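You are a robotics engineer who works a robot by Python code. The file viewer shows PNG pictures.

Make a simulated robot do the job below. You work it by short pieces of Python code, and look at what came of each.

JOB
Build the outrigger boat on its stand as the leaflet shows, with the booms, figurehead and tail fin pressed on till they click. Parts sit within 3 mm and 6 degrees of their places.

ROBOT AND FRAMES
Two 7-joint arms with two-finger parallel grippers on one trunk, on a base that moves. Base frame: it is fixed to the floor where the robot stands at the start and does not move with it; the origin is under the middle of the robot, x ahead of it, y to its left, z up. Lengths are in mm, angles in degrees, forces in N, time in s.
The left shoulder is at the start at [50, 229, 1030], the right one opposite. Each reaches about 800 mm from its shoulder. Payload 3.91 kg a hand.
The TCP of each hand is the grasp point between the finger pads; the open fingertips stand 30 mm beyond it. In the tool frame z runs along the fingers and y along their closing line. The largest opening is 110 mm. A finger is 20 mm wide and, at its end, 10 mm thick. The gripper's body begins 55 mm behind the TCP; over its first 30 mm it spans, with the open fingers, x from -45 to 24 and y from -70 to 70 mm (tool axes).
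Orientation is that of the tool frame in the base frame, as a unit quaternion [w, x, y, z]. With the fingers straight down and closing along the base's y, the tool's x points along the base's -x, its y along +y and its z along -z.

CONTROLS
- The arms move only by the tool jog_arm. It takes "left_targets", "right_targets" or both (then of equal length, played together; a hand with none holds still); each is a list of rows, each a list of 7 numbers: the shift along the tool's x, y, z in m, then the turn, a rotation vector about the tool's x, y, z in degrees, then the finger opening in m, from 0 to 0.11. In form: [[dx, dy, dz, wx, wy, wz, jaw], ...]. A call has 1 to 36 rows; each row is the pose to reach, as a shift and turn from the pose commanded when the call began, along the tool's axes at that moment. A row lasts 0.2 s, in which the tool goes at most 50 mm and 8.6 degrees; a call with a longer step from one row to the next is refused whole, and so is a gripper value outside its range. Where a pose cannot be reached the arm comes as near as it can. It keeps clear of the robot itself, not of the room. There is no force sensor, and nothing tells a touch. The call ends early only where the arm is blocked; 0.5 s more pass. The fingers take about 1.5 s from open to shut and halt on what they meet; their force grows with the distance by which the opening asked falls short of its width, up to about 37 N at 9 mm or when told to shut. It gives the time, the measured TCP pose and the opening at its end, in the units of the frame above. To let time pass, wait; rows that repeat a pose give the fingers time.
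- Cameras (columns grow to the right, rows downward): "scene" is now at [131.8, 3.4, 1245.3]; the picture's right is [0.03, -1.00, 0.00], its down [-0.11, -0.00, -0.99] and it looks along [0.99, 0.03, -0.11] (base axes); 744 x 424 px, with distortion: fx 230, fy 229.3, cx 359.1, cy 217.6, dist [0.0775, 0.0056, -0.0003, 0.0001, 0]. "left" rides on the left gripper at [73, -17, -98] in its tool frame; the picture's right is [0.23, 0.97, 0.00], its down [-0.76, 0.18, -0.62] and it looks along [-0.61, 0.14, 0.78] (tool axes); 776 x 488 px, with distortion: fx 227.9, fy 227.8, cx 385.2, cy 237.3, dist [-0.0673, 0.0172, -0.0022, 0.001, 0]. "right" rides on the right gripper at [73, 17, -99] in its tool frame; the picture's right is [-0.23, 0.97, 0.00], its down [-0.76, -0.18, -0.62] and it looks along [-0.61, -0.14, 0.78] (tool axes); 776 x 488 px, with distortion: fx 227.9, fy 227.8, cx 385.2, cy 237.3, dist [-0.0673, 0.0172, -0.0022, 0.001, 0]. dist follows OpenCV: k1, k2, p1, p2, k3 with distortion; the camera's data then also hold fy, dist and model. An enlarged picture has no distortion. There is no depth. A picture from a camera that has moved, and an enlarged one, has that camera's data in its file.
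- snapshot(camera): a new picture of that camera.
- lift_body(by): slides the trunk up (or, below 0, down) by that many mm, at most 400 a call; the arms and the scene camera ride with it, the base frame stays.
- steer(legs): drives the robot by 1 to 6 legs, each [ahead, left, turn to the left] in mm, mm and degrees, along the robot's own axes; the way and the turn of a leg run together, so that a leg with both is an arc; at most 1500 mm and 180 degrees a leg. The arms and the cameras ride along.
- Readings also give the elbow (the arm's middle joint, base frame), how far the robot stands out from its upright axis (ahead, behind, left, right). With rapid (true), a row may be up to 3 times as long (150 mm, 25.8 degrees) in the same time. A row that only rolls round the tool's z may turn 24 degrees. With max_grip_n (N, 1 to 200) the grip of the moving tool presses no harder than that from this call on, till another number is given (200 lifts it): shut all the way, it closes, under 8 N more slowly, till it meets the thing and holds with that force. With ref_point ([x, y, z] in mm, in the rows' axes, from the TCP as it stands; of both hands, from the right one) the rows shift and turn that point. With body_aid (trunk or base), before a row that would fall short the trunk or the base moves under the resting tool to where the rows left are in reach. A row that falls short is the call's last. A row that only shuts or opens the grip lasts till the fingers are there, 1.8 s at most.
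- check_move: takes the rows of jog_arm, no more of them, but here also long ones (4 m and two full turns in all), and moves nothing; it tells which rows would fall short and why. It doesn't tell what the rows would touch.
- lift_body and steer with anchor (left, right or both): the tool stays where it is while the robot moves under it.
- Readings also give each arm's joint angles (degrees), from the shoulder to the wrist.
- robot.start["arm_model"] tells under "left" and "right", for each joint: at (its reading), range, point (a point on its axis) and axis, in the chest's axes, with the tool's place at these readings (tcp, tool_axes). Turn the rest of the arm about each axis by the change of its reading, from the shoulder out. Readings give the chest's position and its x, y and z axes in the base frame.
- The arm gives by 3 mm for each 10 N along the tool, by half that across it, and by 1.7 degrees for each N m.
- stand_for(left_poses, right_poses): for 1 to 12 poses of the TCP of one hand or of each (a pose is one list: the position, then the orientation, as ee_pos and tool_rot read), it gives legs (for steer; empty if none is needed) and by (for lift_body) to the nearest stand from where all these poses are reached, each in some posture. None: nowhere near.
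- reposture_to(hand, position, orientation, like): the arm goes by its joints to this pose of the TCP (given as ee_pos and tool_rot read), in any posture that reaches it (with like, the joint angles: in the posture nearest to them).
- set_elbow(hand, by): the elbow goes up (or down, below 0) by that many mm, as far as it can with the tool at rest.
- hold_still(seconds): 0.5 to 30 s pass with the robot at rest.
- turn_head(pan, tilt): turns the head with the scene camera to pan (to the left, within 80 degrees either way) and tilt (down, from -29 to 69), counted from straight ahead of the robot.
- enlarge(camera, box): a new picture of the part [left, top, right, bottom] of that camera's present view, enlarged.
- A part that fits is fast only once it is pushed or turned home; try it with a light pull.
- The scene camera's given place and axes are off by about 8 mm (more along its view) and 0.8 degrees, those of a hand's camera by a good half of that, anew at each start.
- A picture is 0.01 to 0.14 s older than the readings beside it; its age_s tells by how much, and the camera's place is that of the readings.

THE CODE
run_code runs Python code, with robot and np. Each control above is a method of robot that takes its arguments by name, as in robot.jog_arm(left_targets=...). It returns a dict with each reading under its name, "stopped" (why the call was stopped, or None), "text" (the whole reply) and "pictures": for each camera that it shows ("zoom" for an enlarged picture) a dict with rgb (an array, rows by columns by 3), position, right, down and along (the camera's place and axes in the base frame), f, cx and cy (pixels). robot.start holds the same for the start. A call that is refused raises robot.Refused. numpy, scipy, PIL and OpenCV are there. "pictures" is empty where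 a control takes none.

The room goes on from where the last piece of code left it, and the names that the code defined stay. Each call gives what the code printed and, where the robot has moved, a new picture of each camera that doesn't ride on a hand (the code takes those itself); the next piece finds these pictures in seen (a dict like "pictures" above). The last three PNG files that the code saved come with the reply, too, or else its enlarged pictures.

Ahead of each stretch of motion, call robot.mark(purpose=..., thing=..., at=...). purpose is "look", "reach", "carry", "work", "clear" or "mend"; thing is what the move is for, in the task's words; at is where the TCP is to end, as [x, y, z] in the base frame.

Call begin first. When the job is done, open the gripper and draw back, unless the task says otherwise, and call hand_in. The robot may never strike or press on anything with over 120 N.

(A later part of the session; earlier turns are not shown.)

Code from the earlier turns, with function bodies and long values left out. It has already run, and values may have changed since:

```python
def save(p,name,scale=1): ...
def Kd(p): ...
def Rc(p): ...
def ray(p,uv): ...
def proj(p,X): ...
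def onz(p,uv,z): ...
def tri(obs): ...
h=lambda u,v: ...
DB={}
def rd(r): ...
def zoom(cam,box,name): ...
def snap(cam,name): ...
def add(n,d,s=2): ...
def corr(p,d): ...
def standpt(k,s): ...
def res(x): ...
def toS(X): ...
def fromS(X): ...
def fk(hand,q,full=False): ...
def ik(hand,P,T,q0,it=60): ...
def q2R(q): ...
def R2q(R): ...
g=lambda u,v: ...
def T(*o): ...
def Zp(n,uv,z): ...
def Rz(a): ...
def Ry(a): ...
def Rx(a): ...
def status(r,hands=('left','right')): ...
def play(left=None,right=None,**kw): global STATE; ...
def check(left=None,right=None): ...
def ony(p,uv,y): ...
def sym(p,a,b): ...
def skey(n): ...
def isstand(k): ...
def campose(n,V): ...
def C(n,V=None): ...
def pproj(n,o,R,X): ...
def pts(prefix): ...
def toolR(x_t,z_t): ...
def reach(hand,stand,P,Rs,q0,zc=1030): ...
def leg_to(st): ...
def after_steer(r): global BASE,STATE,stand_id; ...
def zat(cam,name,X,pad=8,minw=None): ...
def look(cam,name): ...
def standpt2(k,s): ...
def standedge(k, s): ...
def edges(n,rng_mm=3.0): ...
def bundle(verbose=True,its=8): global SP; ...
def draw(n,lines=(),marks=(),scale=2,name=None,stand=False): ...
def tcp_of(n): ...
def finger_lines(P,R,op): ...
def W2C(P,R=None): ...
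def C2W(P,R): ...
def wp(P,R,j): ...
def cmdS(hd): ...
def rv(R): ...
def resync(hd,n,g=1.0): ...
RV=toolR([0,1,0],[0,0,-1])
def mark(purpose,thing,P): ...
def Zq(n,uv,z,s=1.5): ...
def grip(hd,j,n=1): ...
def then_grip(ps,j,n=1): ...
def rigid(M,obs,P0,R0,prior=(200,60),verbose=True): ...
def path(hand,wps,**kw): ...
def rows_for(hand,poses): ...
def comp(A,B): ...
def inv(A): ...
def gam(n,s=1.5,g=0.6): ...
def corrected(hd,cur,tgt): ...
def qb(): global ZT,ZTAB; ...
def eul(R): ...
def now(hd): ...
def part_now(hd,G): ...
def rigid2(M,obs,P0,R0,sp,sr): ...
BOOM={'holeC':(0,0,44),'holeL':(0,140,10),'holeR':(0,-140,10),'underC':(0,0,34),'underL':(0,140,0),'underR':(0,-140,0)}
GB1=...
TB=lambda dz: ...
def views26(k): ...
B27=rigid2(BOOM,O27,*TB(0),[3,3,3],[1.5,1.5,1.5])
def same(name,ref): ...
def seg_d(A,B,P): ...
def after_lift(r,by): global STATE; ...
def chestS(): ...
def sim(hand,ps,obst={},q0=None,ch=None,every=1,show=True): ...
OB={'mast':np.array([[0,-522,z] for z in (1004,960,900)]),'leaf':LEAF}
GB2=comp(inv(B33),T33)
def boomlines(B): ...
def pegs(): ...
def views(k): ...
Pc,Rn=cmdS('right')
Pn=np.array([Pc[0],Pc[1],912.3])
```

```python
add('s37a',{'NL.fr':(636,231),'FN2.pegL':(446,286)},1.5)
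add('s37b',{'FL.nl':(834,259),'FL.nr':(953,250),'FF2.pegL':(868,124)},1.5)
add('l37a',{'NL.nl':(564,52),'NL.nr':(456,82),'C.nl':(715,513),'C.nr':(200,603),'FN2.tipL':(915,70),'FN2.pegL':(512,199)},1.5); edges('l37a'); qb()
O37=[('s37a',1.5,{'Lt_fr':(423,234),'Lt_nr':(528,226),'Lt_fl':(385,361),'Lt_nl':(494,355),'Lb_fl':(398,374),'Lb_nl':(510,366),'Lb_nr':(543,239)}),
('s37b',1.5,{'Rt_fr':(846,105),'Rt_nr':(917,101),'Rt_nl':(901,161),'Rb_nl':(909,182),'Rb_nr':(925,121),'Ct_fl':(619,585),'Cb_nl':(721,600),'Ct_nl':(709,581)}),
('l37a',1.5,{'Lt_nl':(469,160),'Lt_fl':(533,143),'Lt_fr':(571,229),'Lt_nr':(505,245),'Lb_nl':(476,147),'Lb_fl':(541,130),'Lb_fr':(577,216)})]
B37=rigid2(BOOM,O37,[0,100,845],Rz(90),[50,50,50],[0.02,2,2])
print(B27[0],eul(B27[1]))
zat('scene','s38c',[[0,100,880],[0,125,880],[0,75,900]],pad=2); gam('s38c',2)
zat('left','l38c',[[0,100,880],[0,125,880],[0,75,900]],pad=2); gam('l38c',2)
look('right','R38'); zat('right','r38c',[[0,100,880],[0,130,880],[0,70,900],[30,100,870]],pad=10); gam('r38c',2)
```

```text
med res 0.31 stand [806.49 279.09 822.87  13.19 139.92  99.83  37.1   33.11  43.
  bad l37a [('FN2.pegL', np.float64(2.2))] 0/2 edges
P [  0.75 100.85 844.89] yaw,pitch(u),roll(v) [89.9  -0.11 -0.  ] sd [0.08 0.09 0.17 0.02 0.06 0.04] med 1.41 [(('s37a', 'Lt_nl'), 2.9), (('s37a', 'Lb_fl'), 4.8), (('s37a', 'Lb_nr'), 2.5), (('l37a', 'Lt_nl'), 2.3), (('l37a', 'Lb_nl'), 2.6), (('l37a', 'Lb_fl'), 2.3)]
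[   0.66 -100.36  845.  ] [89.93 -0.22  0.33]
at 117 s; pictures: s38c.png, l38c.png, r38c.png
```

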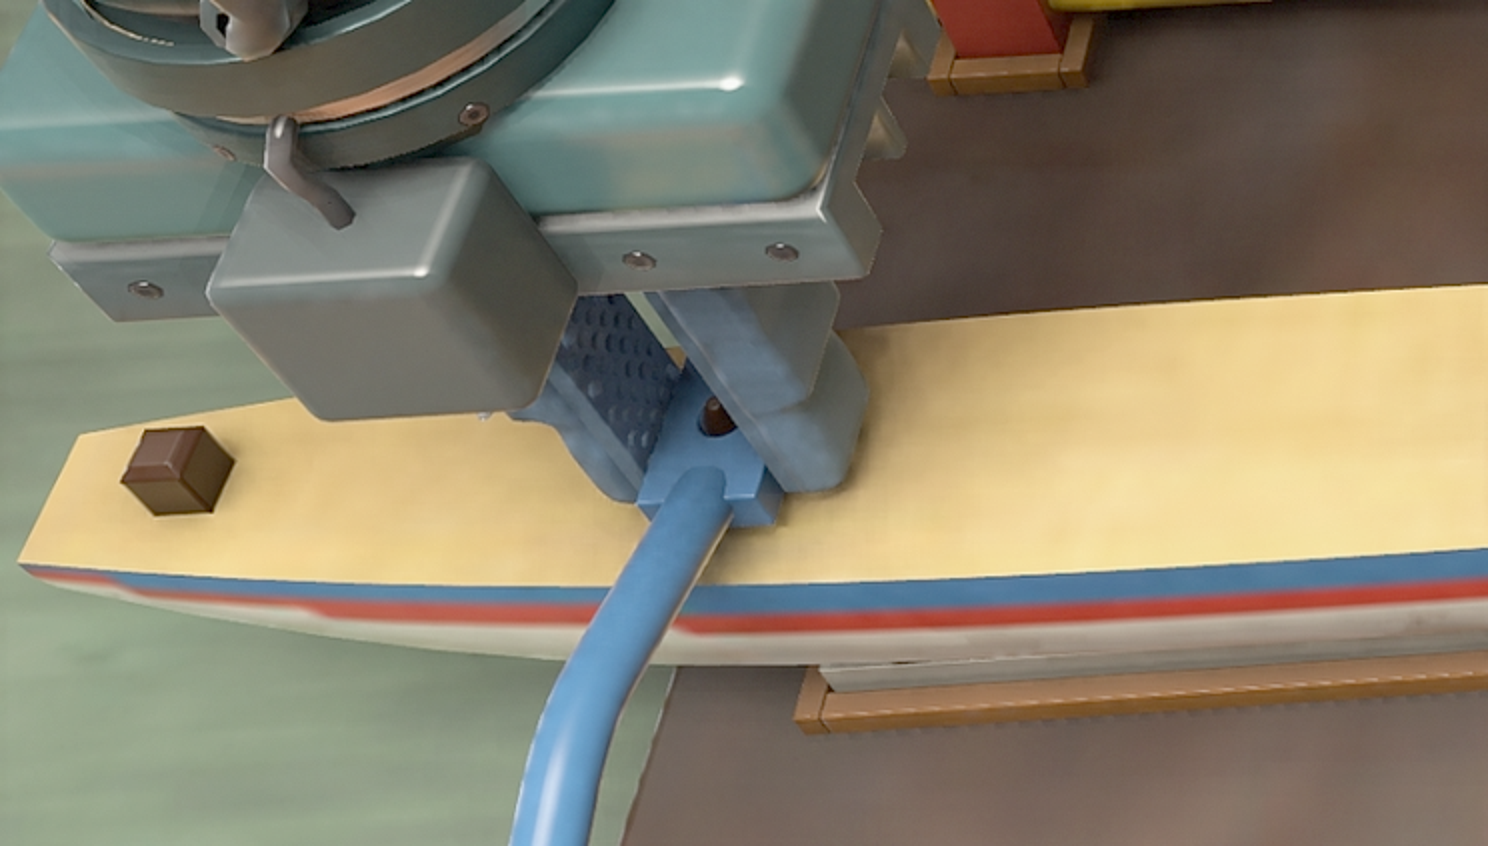

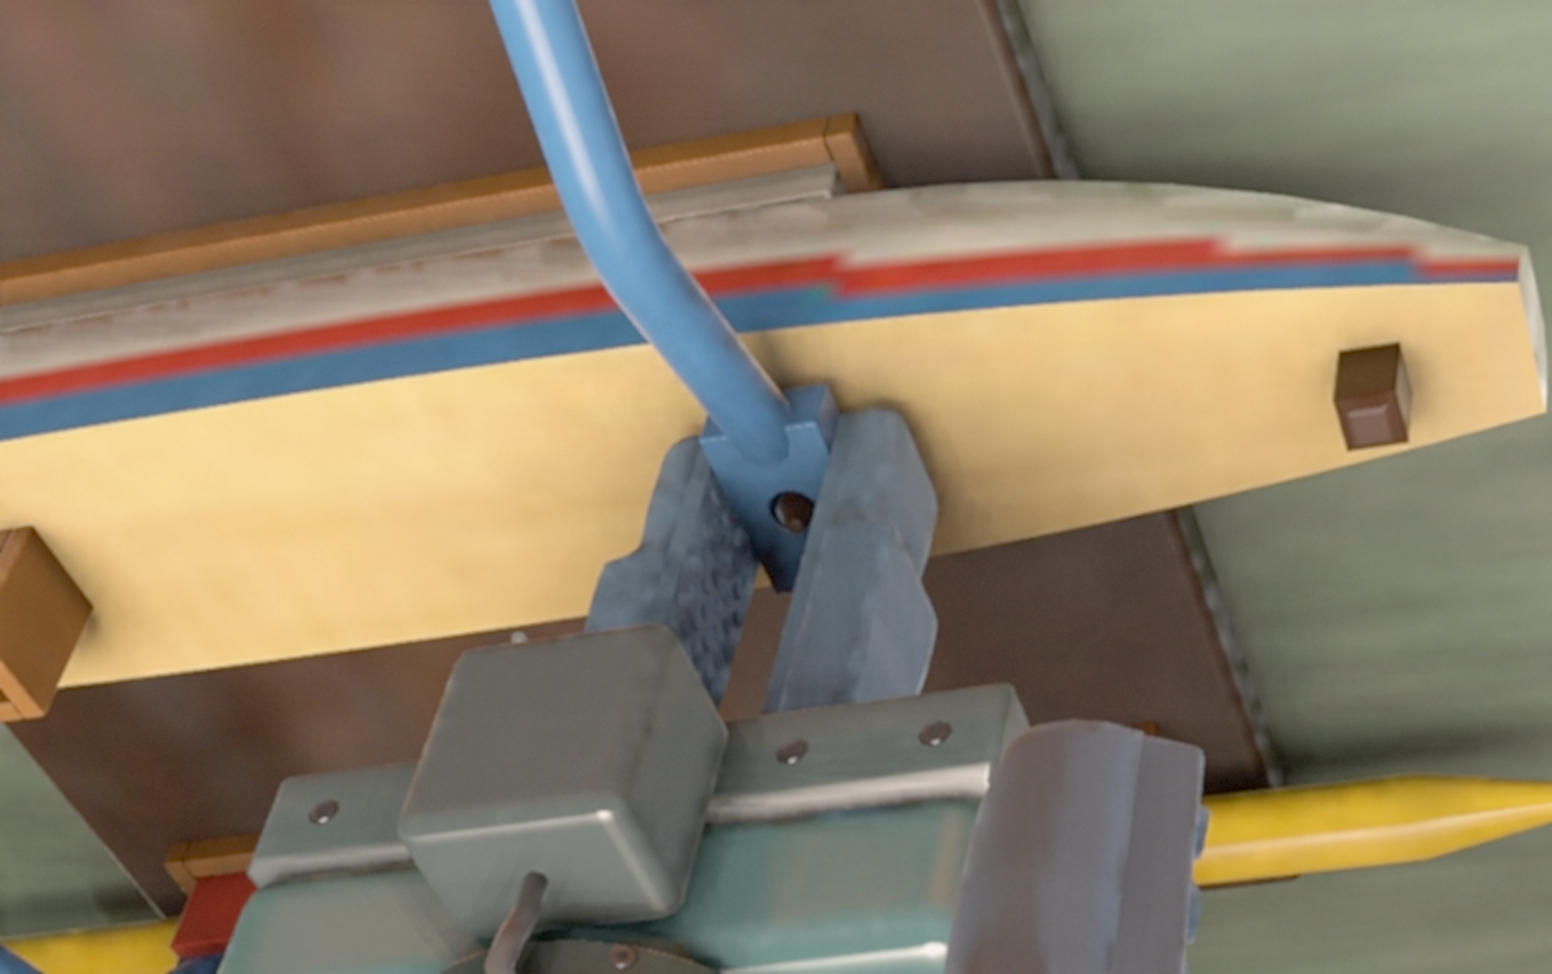

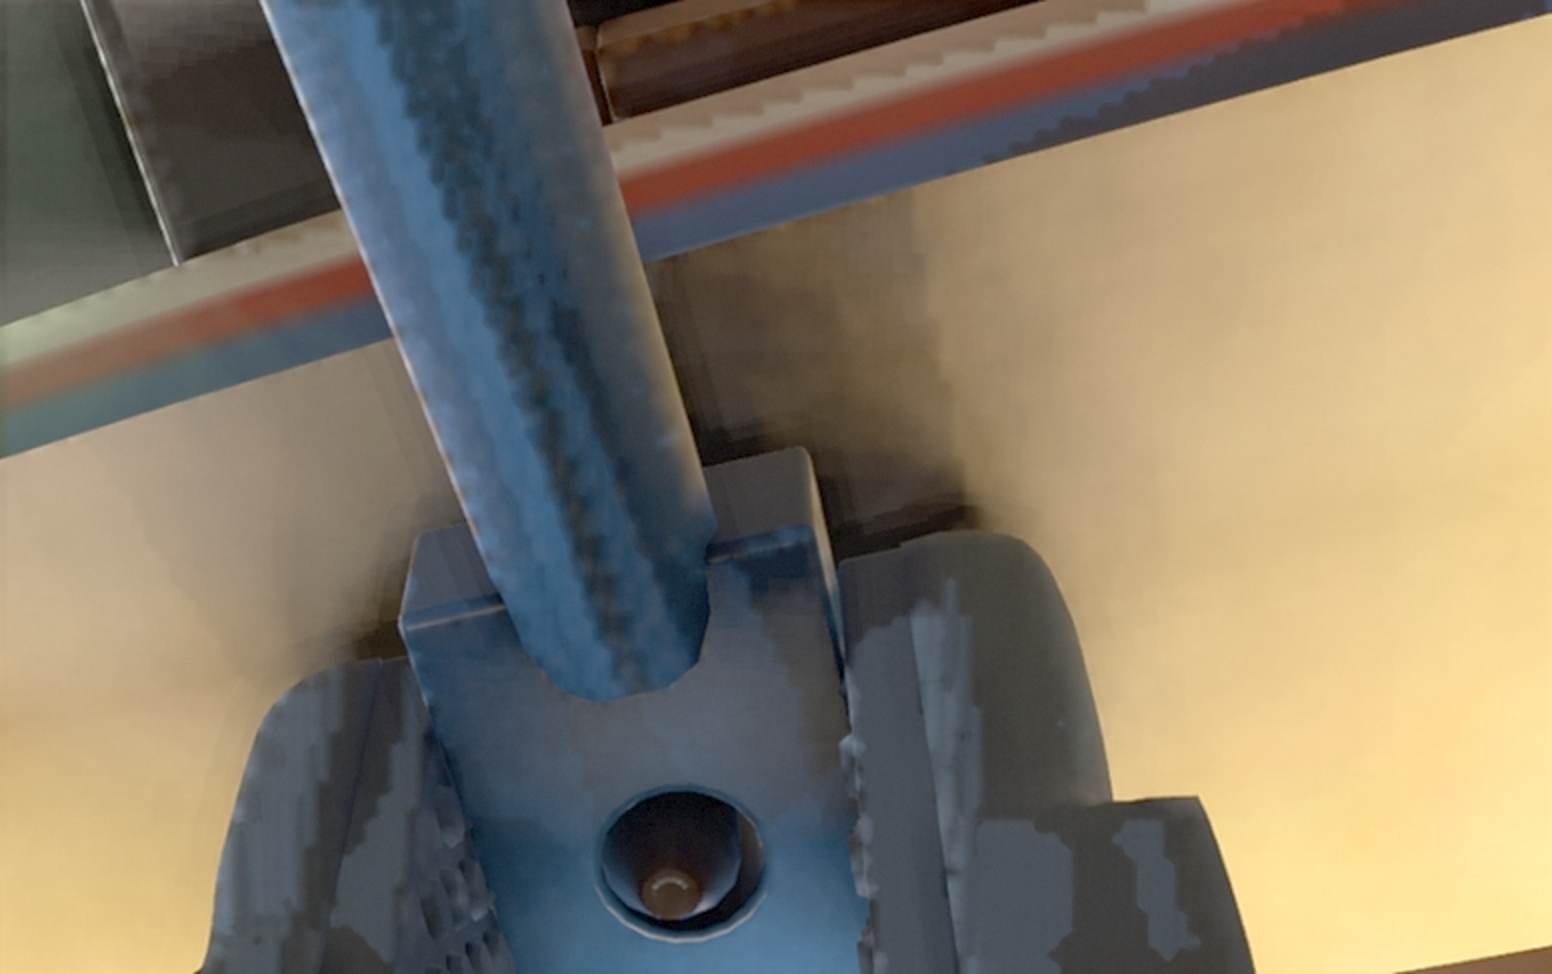

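```python
T38=tcp_of('r38c')
O38=[('r38c',2,{'Ct_fr':(398,624),'Ct_nr':(813,527),'Cb_fr':(416,536),'Cb_nr':(805,446),'holeC':(681,863)})]
X=comp(T38,inv(GB2))
B38=rigid2(BOOM,O38,X[0],X[1],[5,5,5],[0.2,0.2,1])
G=comp(inv(B38),T38); print(G[0],GB2[0],GB1[0])
draw('r38c',lines=boomlines(X)+finger_lines(*T38,19.8),scale=2)
# the same for boom 1's grip picture
print([k for k in DB if k.startswith('r2') or k.startswith('R2')])
zb=lambda n: None
draw('r27a',lines=boomlines(comp(tcp_of('r27a'),inv(GB2)))+finger_lines(*tcp_of('r27a'),19.8),scale=2)
```

```text
P [  0.95 101.89 849.32] yaw,pitch(u),roll(v) [90.   -0.38 -0.  ] sd [0.22 0.17 0.39 0.18 0.2  0.22] med 1.09 []
[ 0.22 -0.78 64.03] [ 0.06 -1.44 65.3 ] [ 0.  -0.5 65.8]
['R2', 'r2a', 'r2b', 'r2c', 'R23', 'r23a', 'r23s', 'R24', 'r24a', 'R25', 'r25a', 'R26', 'R27', 'r27a', 'R28']
at 117 s; pictures: r38c_o.png, r27a_o.png
```

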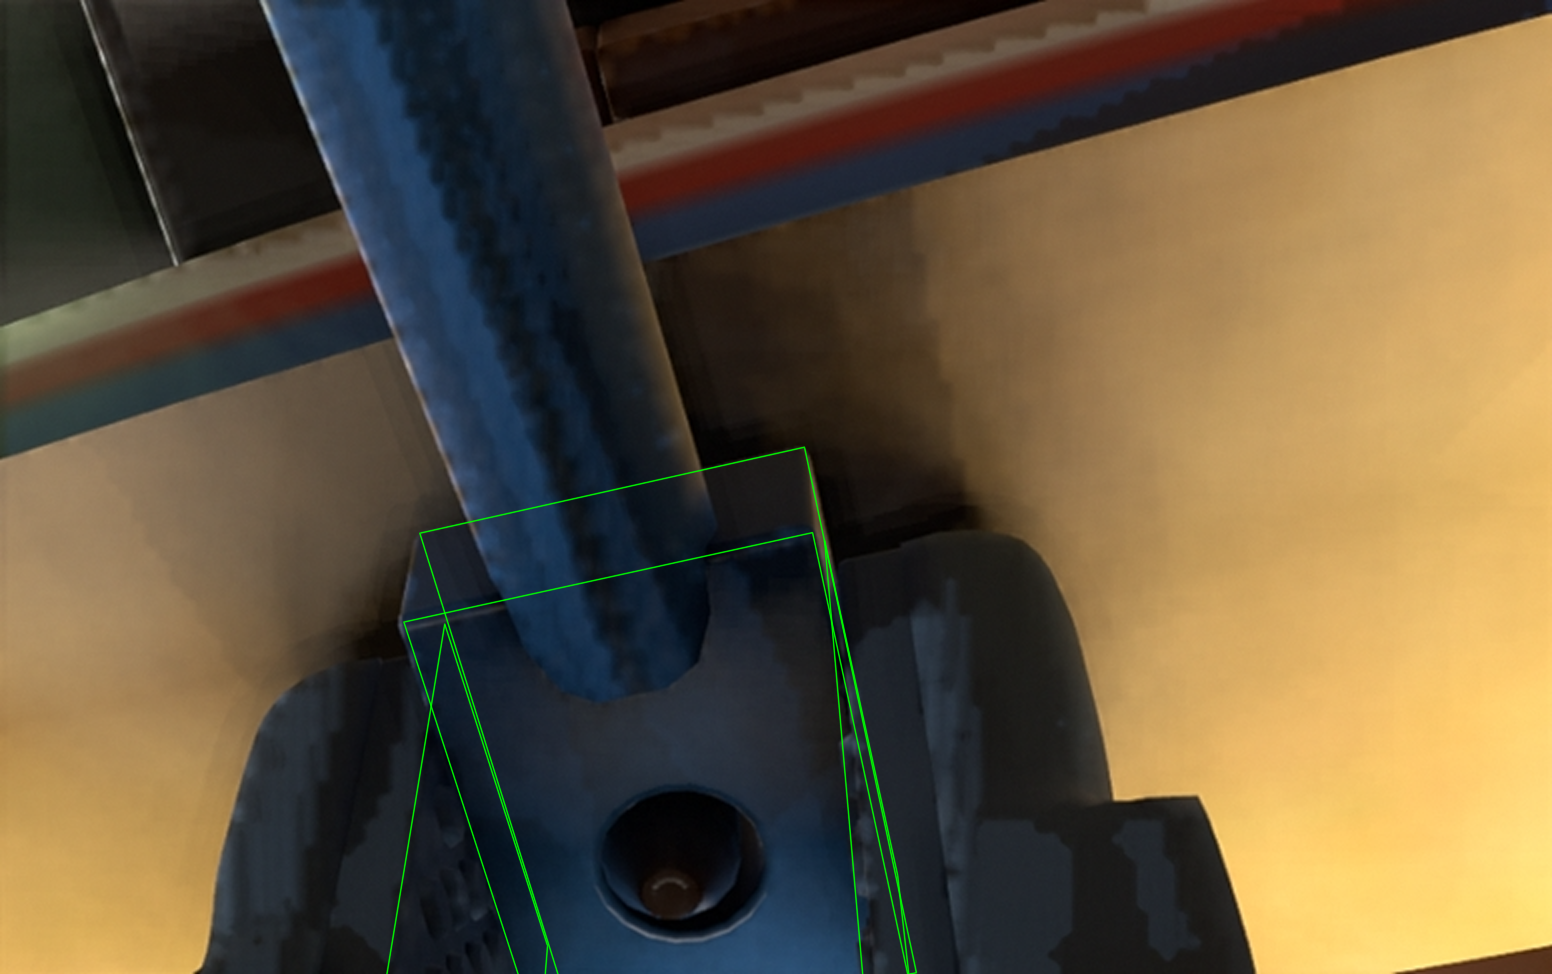

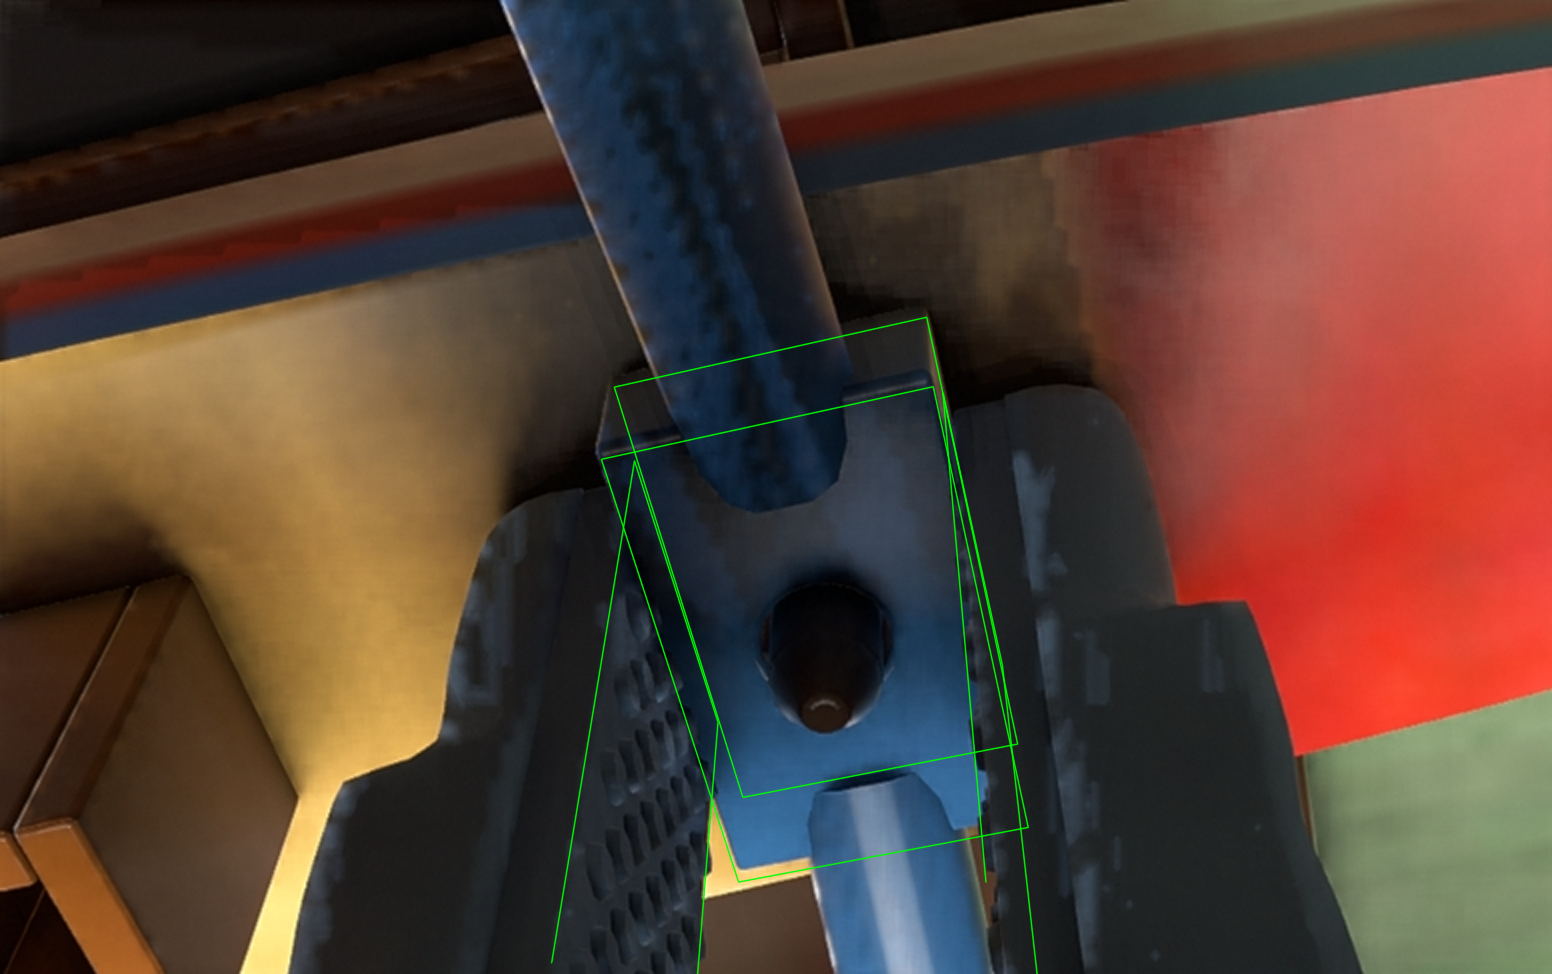

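```python
Pc,Rn=cmdS('right')
mark('mend','boom',[Pc[0],Pc[1],911.2])
ps=path('right',[wp([Pc[0],Pc[1],908.3],Rn,0)],v=20)
ps=then_grip(ps,25,1)
ps=ps+[wp([Pc[0],Pc[1],910],Rn,25),wp([Pc[0],Pc[1],911.3],Rn,25)]
play(right=then_grip(ps,0,1))
look('right','R39'); zat('right','r39c',[[0,100,880],[0,130,880],[0,70,900],[30,100,870]],pad=10)
T39=tcp_of('r39c'); X=comp(T39,inv(GB2)); draw('r39c',lines=boomlines(X),scale=2)
```

```text
t=119.0 stopped=None
 right: S=[  0.69  98.44 911.6 ] err(S)=[-0.55 -2.52  0.3 ] rot=[ 0.12 -0.27  0.4 ] open=19.0 q=[87.2, 4.1, -104.8, 76.5, -89.6, 75.0, 101.9] elbow=[  35.6  -186.12 1178.  ]
 chest=[463.1, 35.4, 1201.2] base=[464.4, 38.6, 42.0]
["right joints allow a turn about the tool's z of: [70.0, -270.0]"]
at 119 s; pictures: scene, r39c_o.png
```

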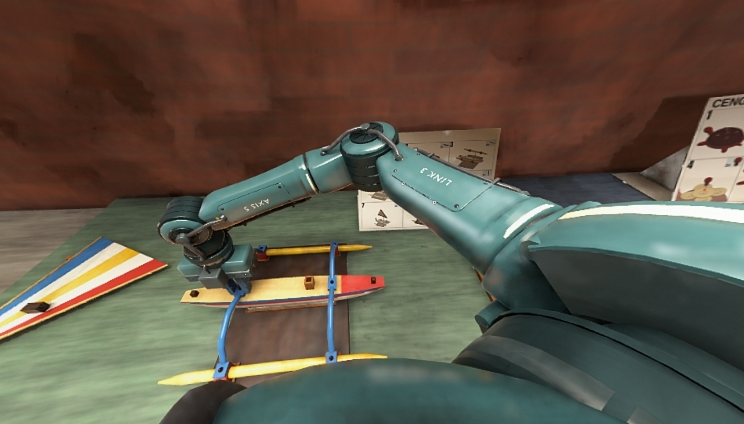

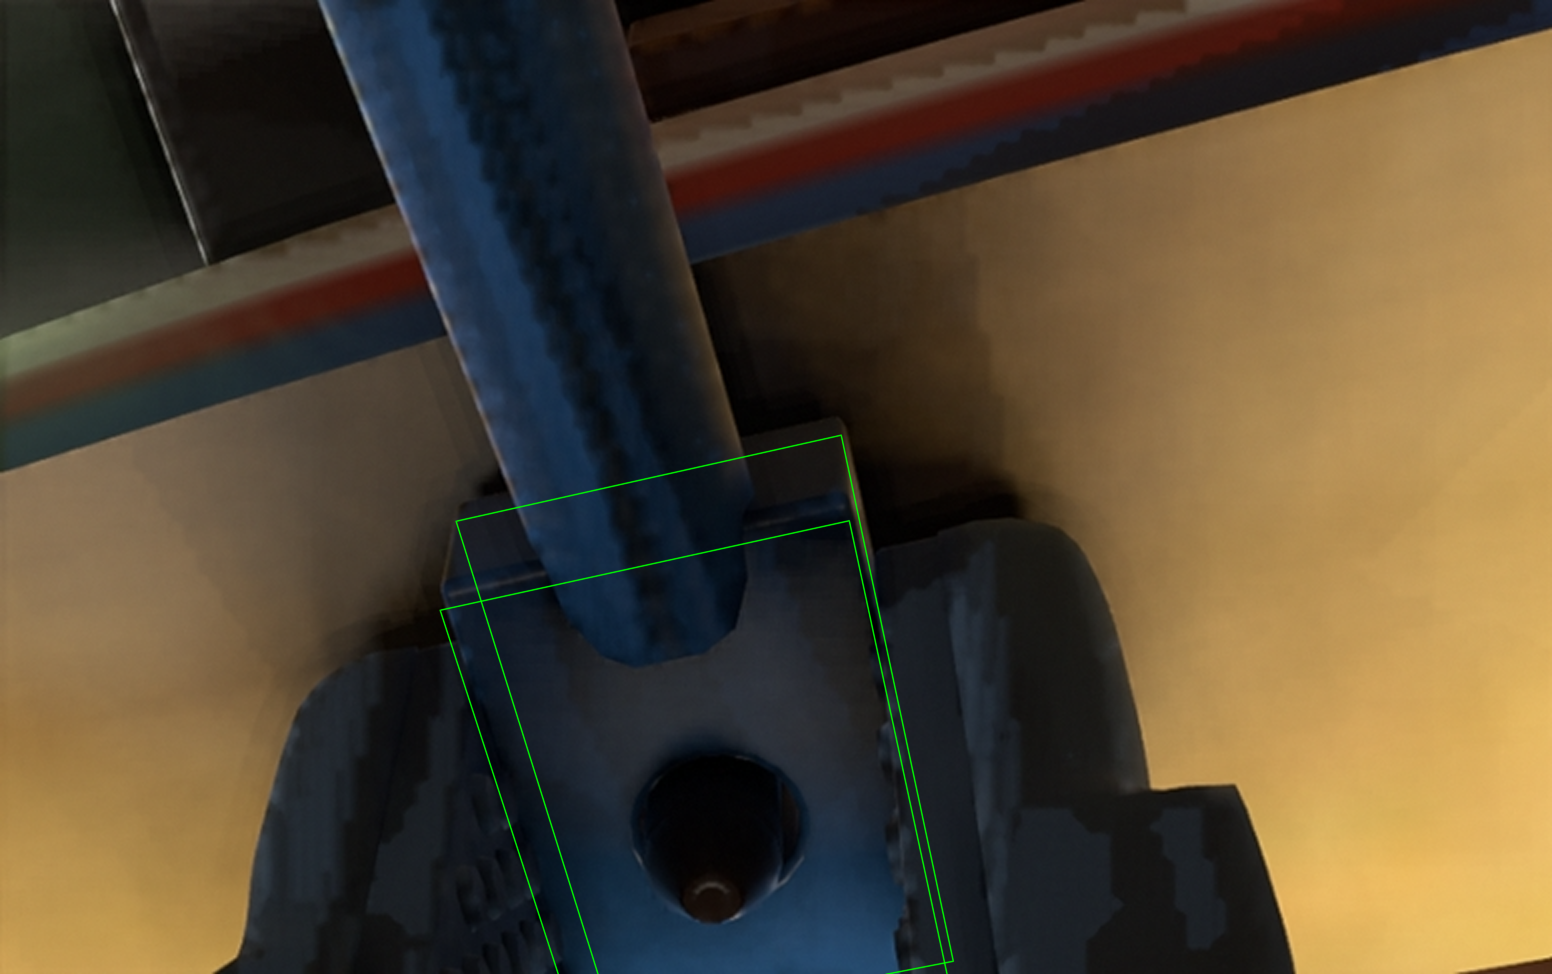

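```python
Pc,Rn=cmdS('right')
mark('work','boom',[Pc[0],Pc[1],911])
up=wp([Pc[0],Pc[1],930.5],Rn,0)
play(right=path('right',[up],v=40))
play(right=path('right',[wp([Pc[0],Pc[1],899.3],Rn,0)],v=24))
views(40)
```

```text
t=120.3 stopped=None
 right: S=[  1.4  99.3 931.7] err(S)=[ 0.17 -1.67  1.2 ] rot=[ 0.12 -0.27  0.4 ] open=19.0 q=[89.0, 4.5, -103.6, 77.3, -88.3, 76.8, 101.9] elbow=[  38.15 -187.95 1192.1 ]
 chest=[463.1, 35.3, 1201.2] base=[464.4, 38.6, 42.0]
["right joints allow a turn about the tool's z of: [70.0, -270.0]"]
t=122.3 stopped=None
 right: S=[  0.5   99.82 910.1 ] err(S)=[-0.74 -1.15 10.8 ] rot=[ 0.12 -0.27  0.29] open=19.0 q=[86.8, 3.8, -104.8, 75.7, -89.8, 75.0, 101.6] elbow=[  39.79 -186.18 1175.5 ]
 chest=[462.2, 34.3, 1201.1] base=[464.4, 38.5, 42.0]
["right joints allow a turn about the tool's z of: [70.0, -270.0]"]
at 122 s; pictures: scene, s40a.png, s40b.png, l40a.png
```

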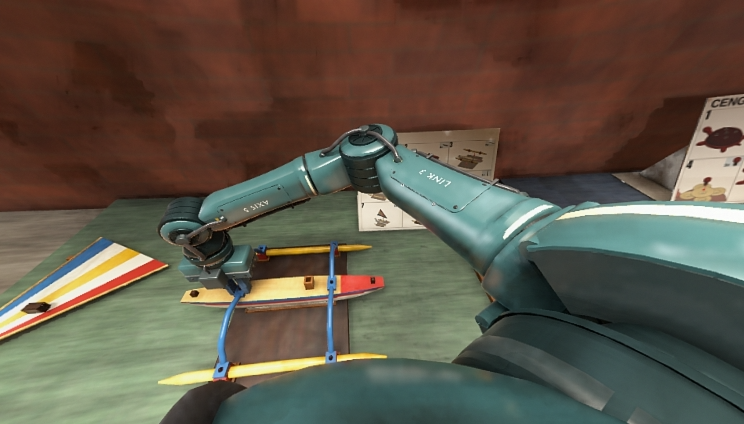

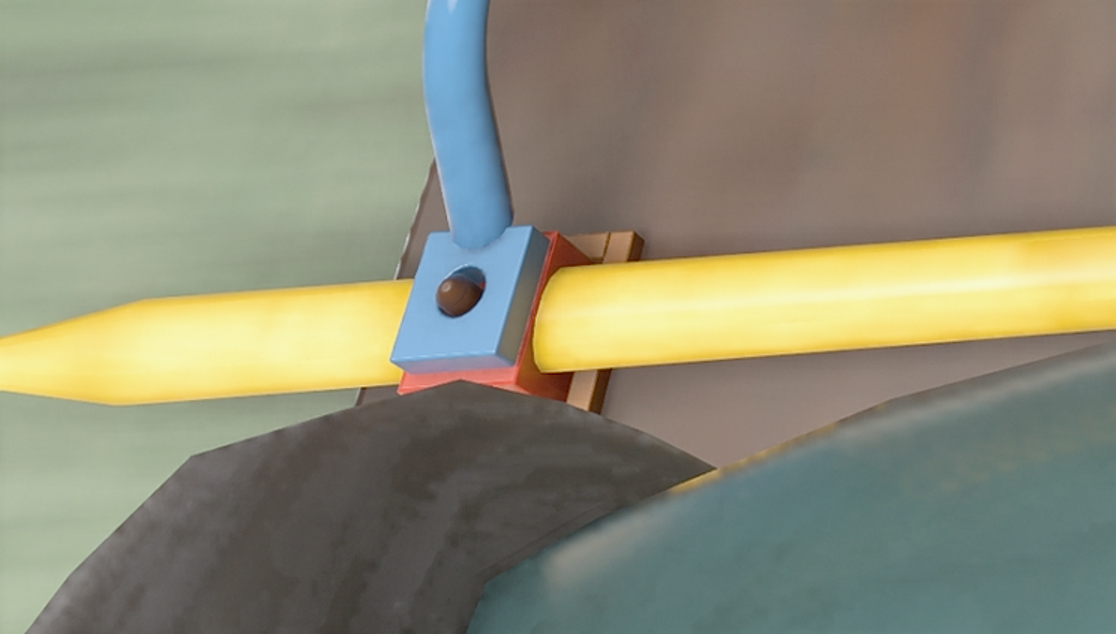

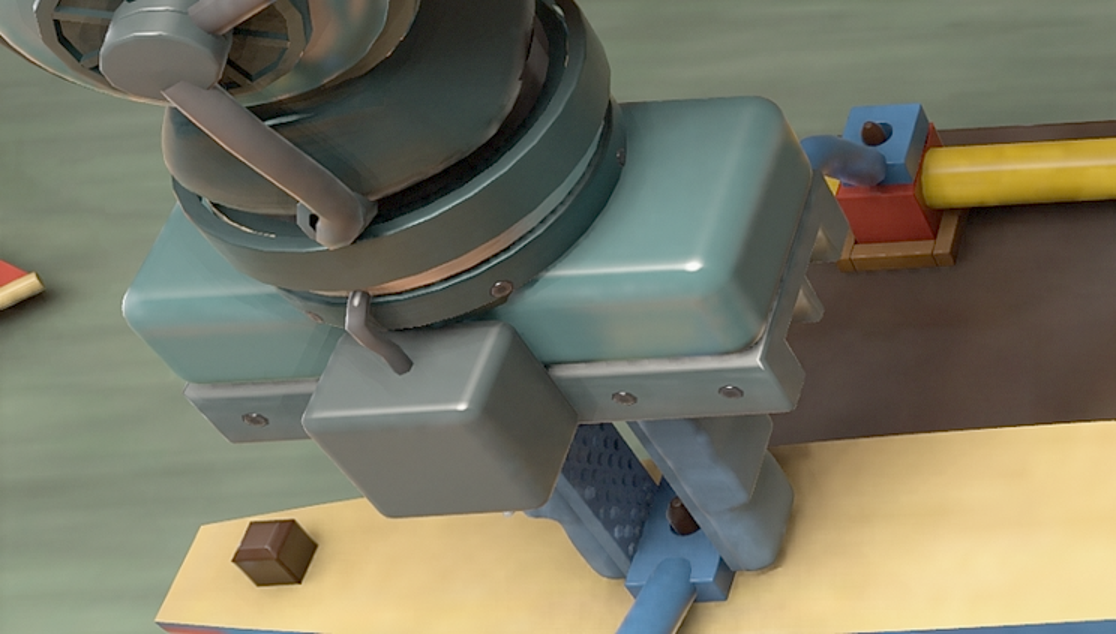

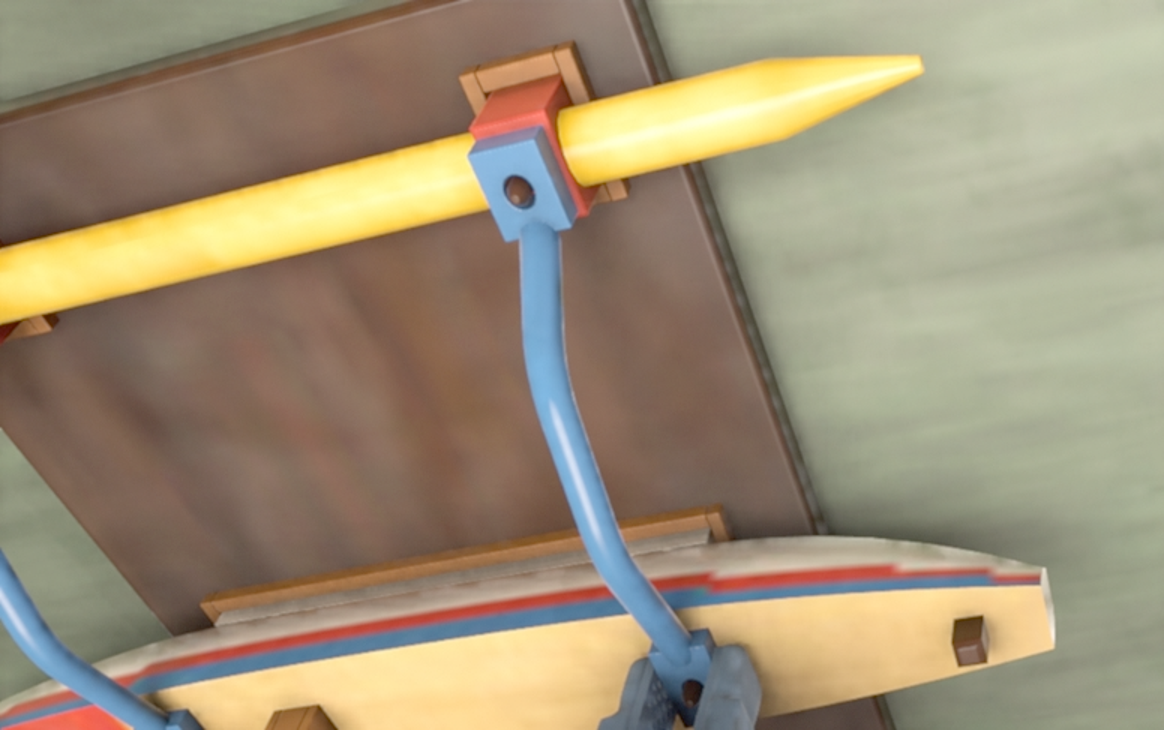

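```python
Pc,Rn=cmdS('right'); Pn=np.array([Pc[0],Pc[1],913.6])
mark('work','boom',Pn)
play(right=path('right',[wp(Pn,Rn,0)],v=20))
views(41)
```

```text
t=123.9 stopped=None
 right: S=[  0.1   98.58 913.5 ] err(S)=[-1.13 -2.39 -0.1 ] rot=[ 0.79 -0.08  0.29] open=19.0 q=[87.3, 4.6, -104.5, 77.2, -89.9, 74.7, 102.2] elbow=[  38.52 -189.89 1181.1 ]
 chest=[464.1, 34.9, 1200.6] base=[464.4, 38.6, 42.0]
["right joints allow a turn about the tool's z of: [70.0, -270.0]"]
at 124 s; pictures: scene, s41a.png, s41b.png, l41a.png
```

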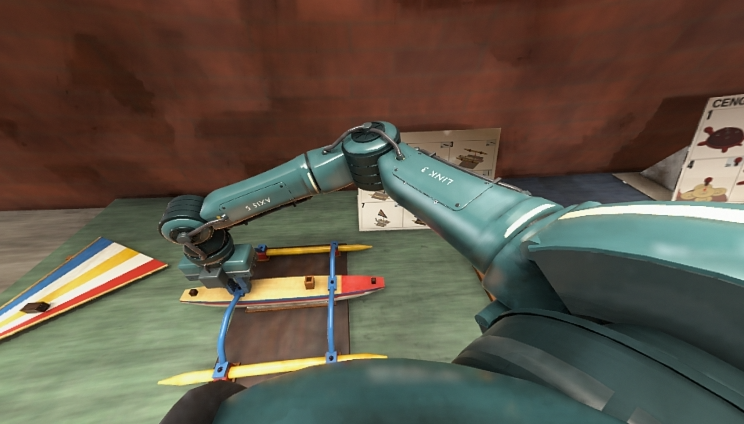

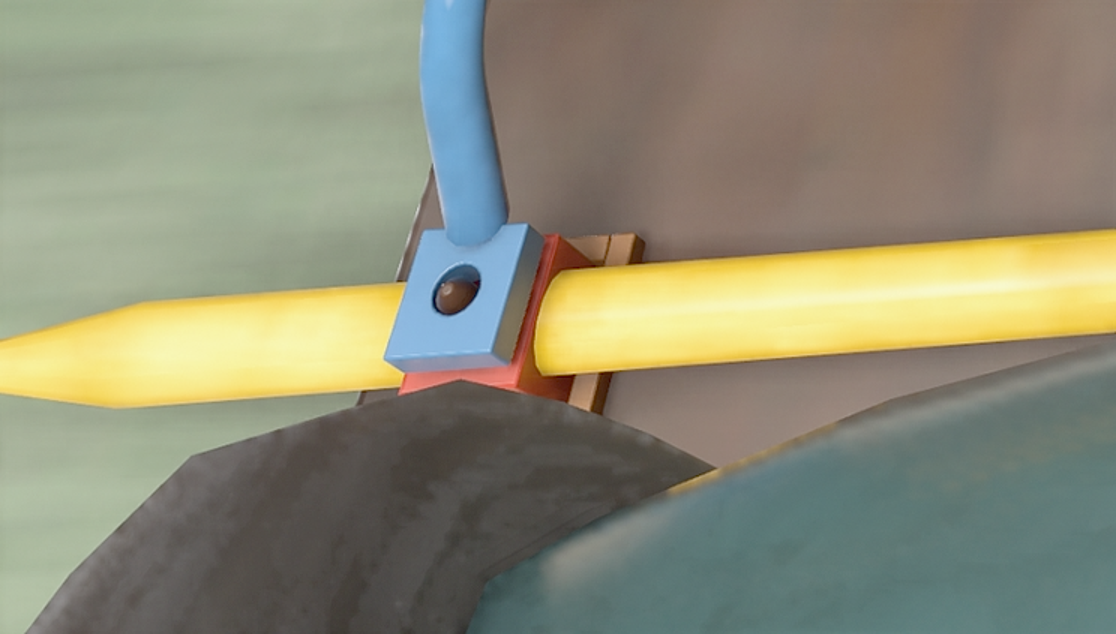

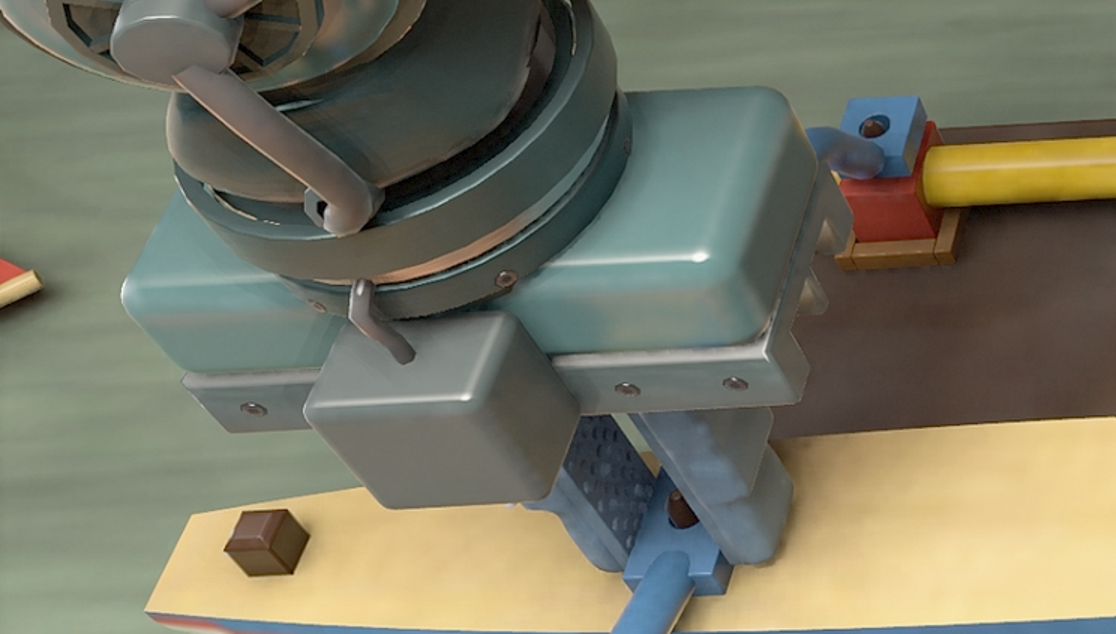

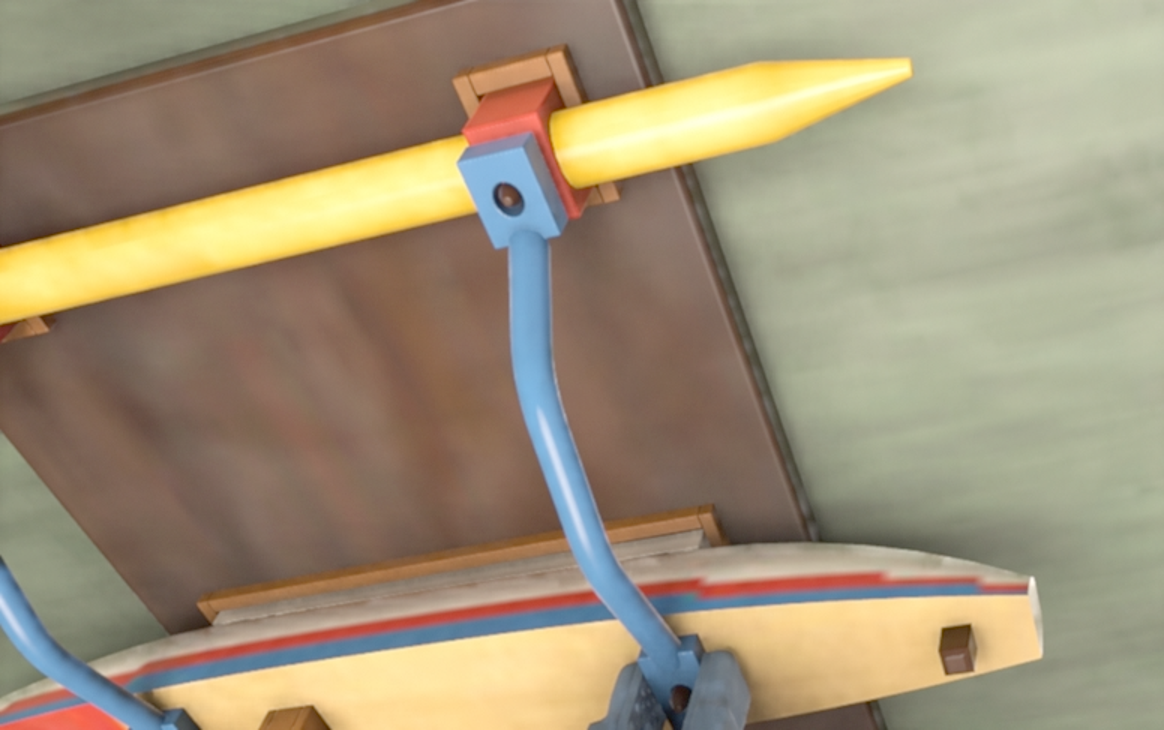

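```python
for nm,uv in(('fin nl',(559,802)),('fin nr',(642,797))): print(nm,Zq('s32a',uv,813.5,2))
for nm,uv in(('collar nl',(573,748)),('collar nr',(667,738)),('collar fl',(528,722))): print(nm,Zq('s32a',uv,835,2))
def lean(a): # RV with the fingers pointing a degrees toward +v
    return Rx(a)@RV
print(lean(20).round(2))
Pc,Rn=cmdS('right')
for a in(0,12,20):
    R_=lean(a); tip=np.array([79.5,-521,817+10*np.sin(np.radians(a))]); Pf=tip-30*R_[:,2]
    ps=path('right',[wp([Pc[0],Pc[1],965],Rn,32),wp([100,-330,1030],Rz(-25)@R_,32),wp(Pf+[4,10,110],R_,32),wp(Pf,R_,32)],v=220,w=40,blend=50)
    print(a,Pf); check(right=ps); o=sim('right',ps,OB)
    R2_=lean(-a); tip=np.array([-80.3,-522,818+10*np.sin(np.radians(a))]); o=sim('right',[wp(tip-30*R2_[:,2],R2_,32)],OB,q0=o[-1][0])
    R2_=lean(a); o=sim('right',[wp(tip-30*R2_[:,2],R2_,32)],OB,q0=o[-1][0])
gam('l30h',2)
```

```text
fin nl [  70.7  -511.81  813.5 ]
fin nr [  70.72 -533.8   813.5 ]
collar nl [  72.38 -508.21  835.  ]
collar nr [  73.72 -533.25  835.  ]
collar fl [  80.97 -500.42  835.  ]
[[ 0.    1.    0.  ]
 [ 0.94  0.    0.34]
 [ 0.34  0.   -0.94]]
0 [  79.5 -521.   847. ]
21 rows: every row is in reach
end q [  99.  109. -127.  106. -102.   63.  -60.] elbow [-161. -636. 1176.] wrist [  80. -521. 1037.] maxerr 0.0 0.0 {'mast': (71, 'fore', 20), 'leaf': (176, 'wrist', 20)}
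end q [  88.  136. -128.  131. -117.   60.  -59.] elbow [-310. -637. 1194.] wrist [ -80. -522. 1038.] maxerr 0.0 0.0 {'mast': (80, 'wrist', 0), 'leaf': (321, 'wrist', 0)}
end q [  88.  136. -128.  131. -117.   60.  -59.] elbow [-310. -637. 1194.] wrist [ -80. -522. 1038.] maxerr 0.0 0.0 {'mast': (80, 'wrist', 0), 'leaf': (321, 'wrist', 0)}
12 [  79.5  -527.24  848.42]
21 rows: every row is in reach
end q [ 104.  113. -129.  100.  -88.   62.  -76.] elbow [-183. -639. 1162.] wrist [  80. -567. 1034.] maxerr 0.0 0.0 {'mast': (81, 'wrist', 20), 'leaf': (177, 'wrist', 20)}
end q [  87.  128. -132.  136. -133.   68.  -41.] elbow [-270. -644. 1197.] wrist [ -80. -476. 1035.] maxerr 0.0 0.0 {'mast': (82, 'wrist', 0), 'leaf': (321, 'wrist', 0)}
end q [  83.  136. -125.  124.  -95.   51.  -78.] elbow [-310. -636. 1217.] wrist [ -80. -568. 1035.] maxerr 0.0 0.0 {'mast': (82, 'wrist', 0), 'leaf': (321, 'wrist', 0)}
20 [  79.5  -531.26  848.61]
21 rows: every row is in reach
end q [ 108.  116. -131.   95.  -79.   64.  -86.] elbow [-191. -639. 1150.] wrist [  80. -596. 1027.] maxerr 0.1 0.0 {'mast': (84, 'wrist', 20), 'leaf': (175, 'wrist', 20)}
end q [  87.  121. -135.  138. -140.   76.  -29.] elbow [-231. -646. 1195.] wrist [ -80. -447. 1028.] maxerr 0.0 0.0 {'mast': (85, 'wrist', 0), 'leaf': (321, 'wrist', 0)}
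end q [  81.  136. -125.  118.  -80.   49.  -92.] elbow [-308. -637. 1221.] wrist [ -80. -597. 1028.] maxerr 0.0 0.0 {'mast': (85, 'wrist', 0), 'leaf': (320, 'wrist', 0)}
at 124 s; pictures: scene, l30h.png
```

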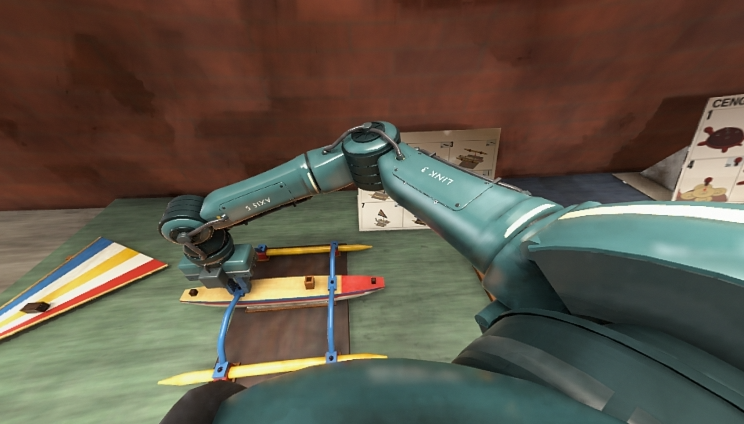

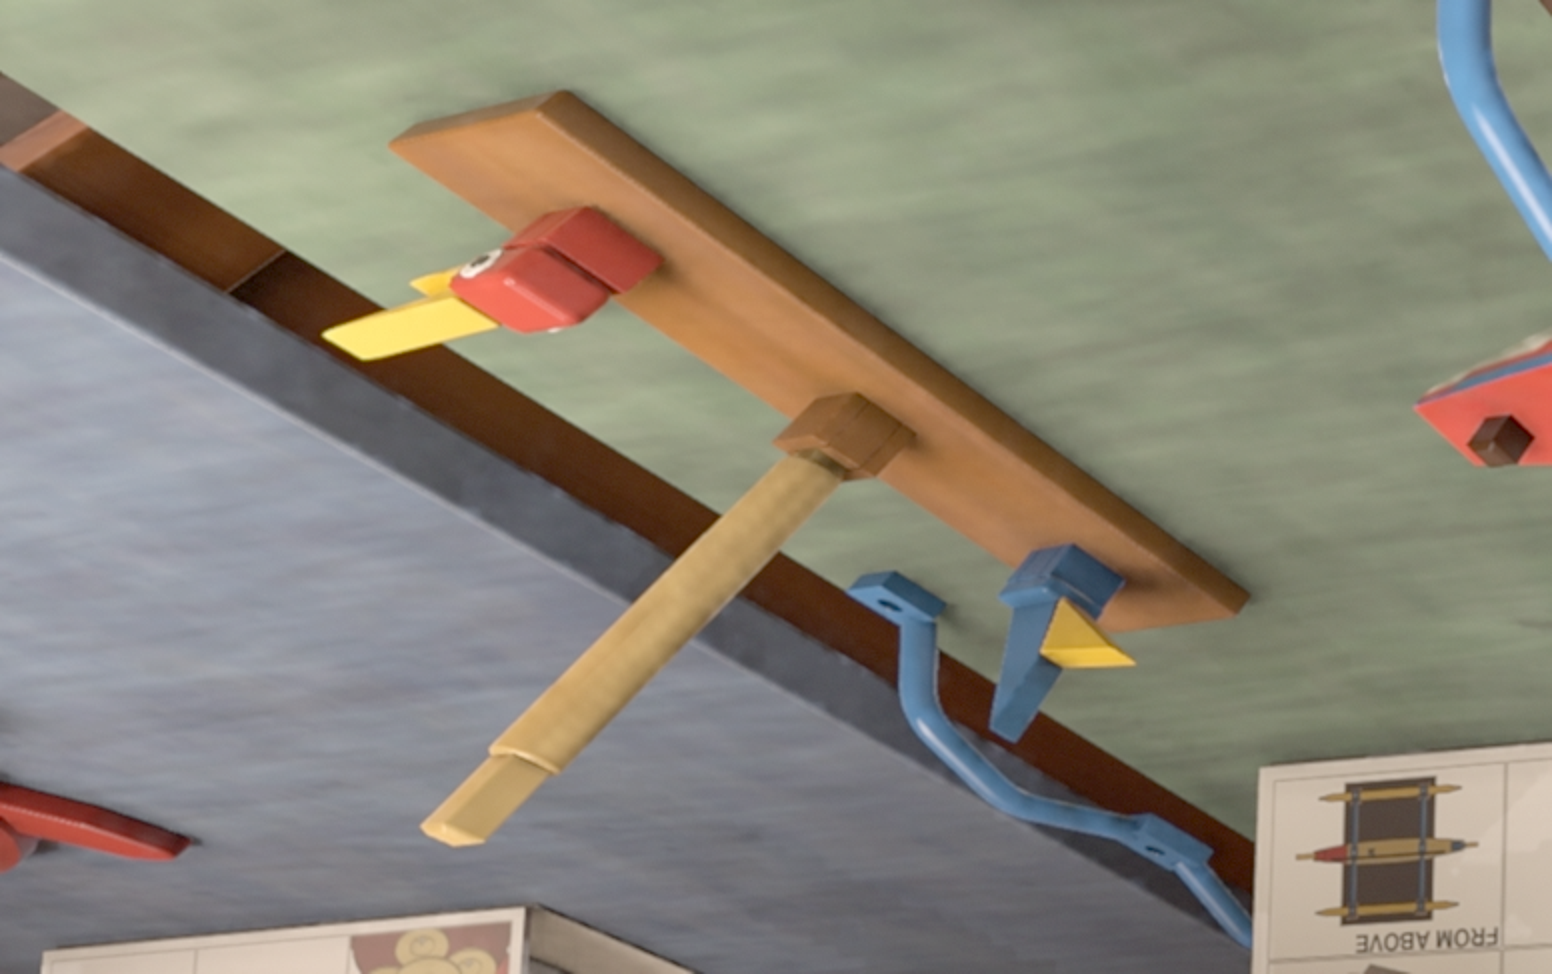

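```python
Pc,Rn=cmdS('right')
mark('clear','boom',[Pc[0],Pc[1],909])
ps=path('right',[wp([Pc[0],Pc[1]+0.5,908],Rn,0)],v=20)
play(right=then_grip(ps,32,1))
RFIN=lean(15); tip=np.array([80.5,-521.5,819.6]); Pf=tip-30*RFIN[:,2]
ps=path('right',[wp([Pc[0],Pc[1],965],Rn,32),wp([105,-330,1030],Rz(-25)@RFIN,32),wp(Pf+[4,10,115],RFIN,32),wp(Pf+[0,0,45],RFIN,32)],v=220,w=40,blend=45)
if check(right=ps):
    mark('reach','tail fin',Pf)
    play(right=ps)
    look('right','R42'); look('left','L42'); look('scene','S42')
    zat('right','r42a',[[80,-522,814],[80,-454,872],[80,-540,870]],pad=15)
    zat('left','l42a',[[80,-522,814],[0,-522,1004],[80,-560,1080],[-80,-522,814]],pad=5)
    save(DB['R42'],'R42.png',2); gam('r42a'); gam('l42a')
```

```text
t=125.1 stopped=None
 right: S=[  0.98 100.12 908.4 ] err(S)=[-0.26 -1.35  0.4 ] rot=[-0.02 -0.05  0.29] open=31.8 q=[86.7, 3.7, -104.8, 75.6, -89.8, 75.1, 101.6] elbow=[  37.26 -190.   1178.8 ]
 chest=[463.9, 34.7, 1200.7] base=[464.4, 38.6, 42.0]
["right joints allow a turn about the tool's z of: [70.0, -270.0]"]
20 rows: every row is in reach
t=129.7 stopped=None
 right: S=[  78.16 -530.1   891.5 ] err(S)=[-2.07 -0.11 -2.08] rot=[ 0.04  0.09 -0.08] open=31.8 q=[104.9, 117.5, -120.8, 101.5, -85.2, 70.7, -78.3] elbow=[-205.   -640.52 1158.9 ]
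 chest=[464.1, 35.7, 1200.7] base=[464.4, 38.5, 42.0]
["right joints allow a turn about the tool's z of: [250.0, -90.0]"]
at 130 s; pictures: scene, R42.png, r42a.png, l42a.png
```

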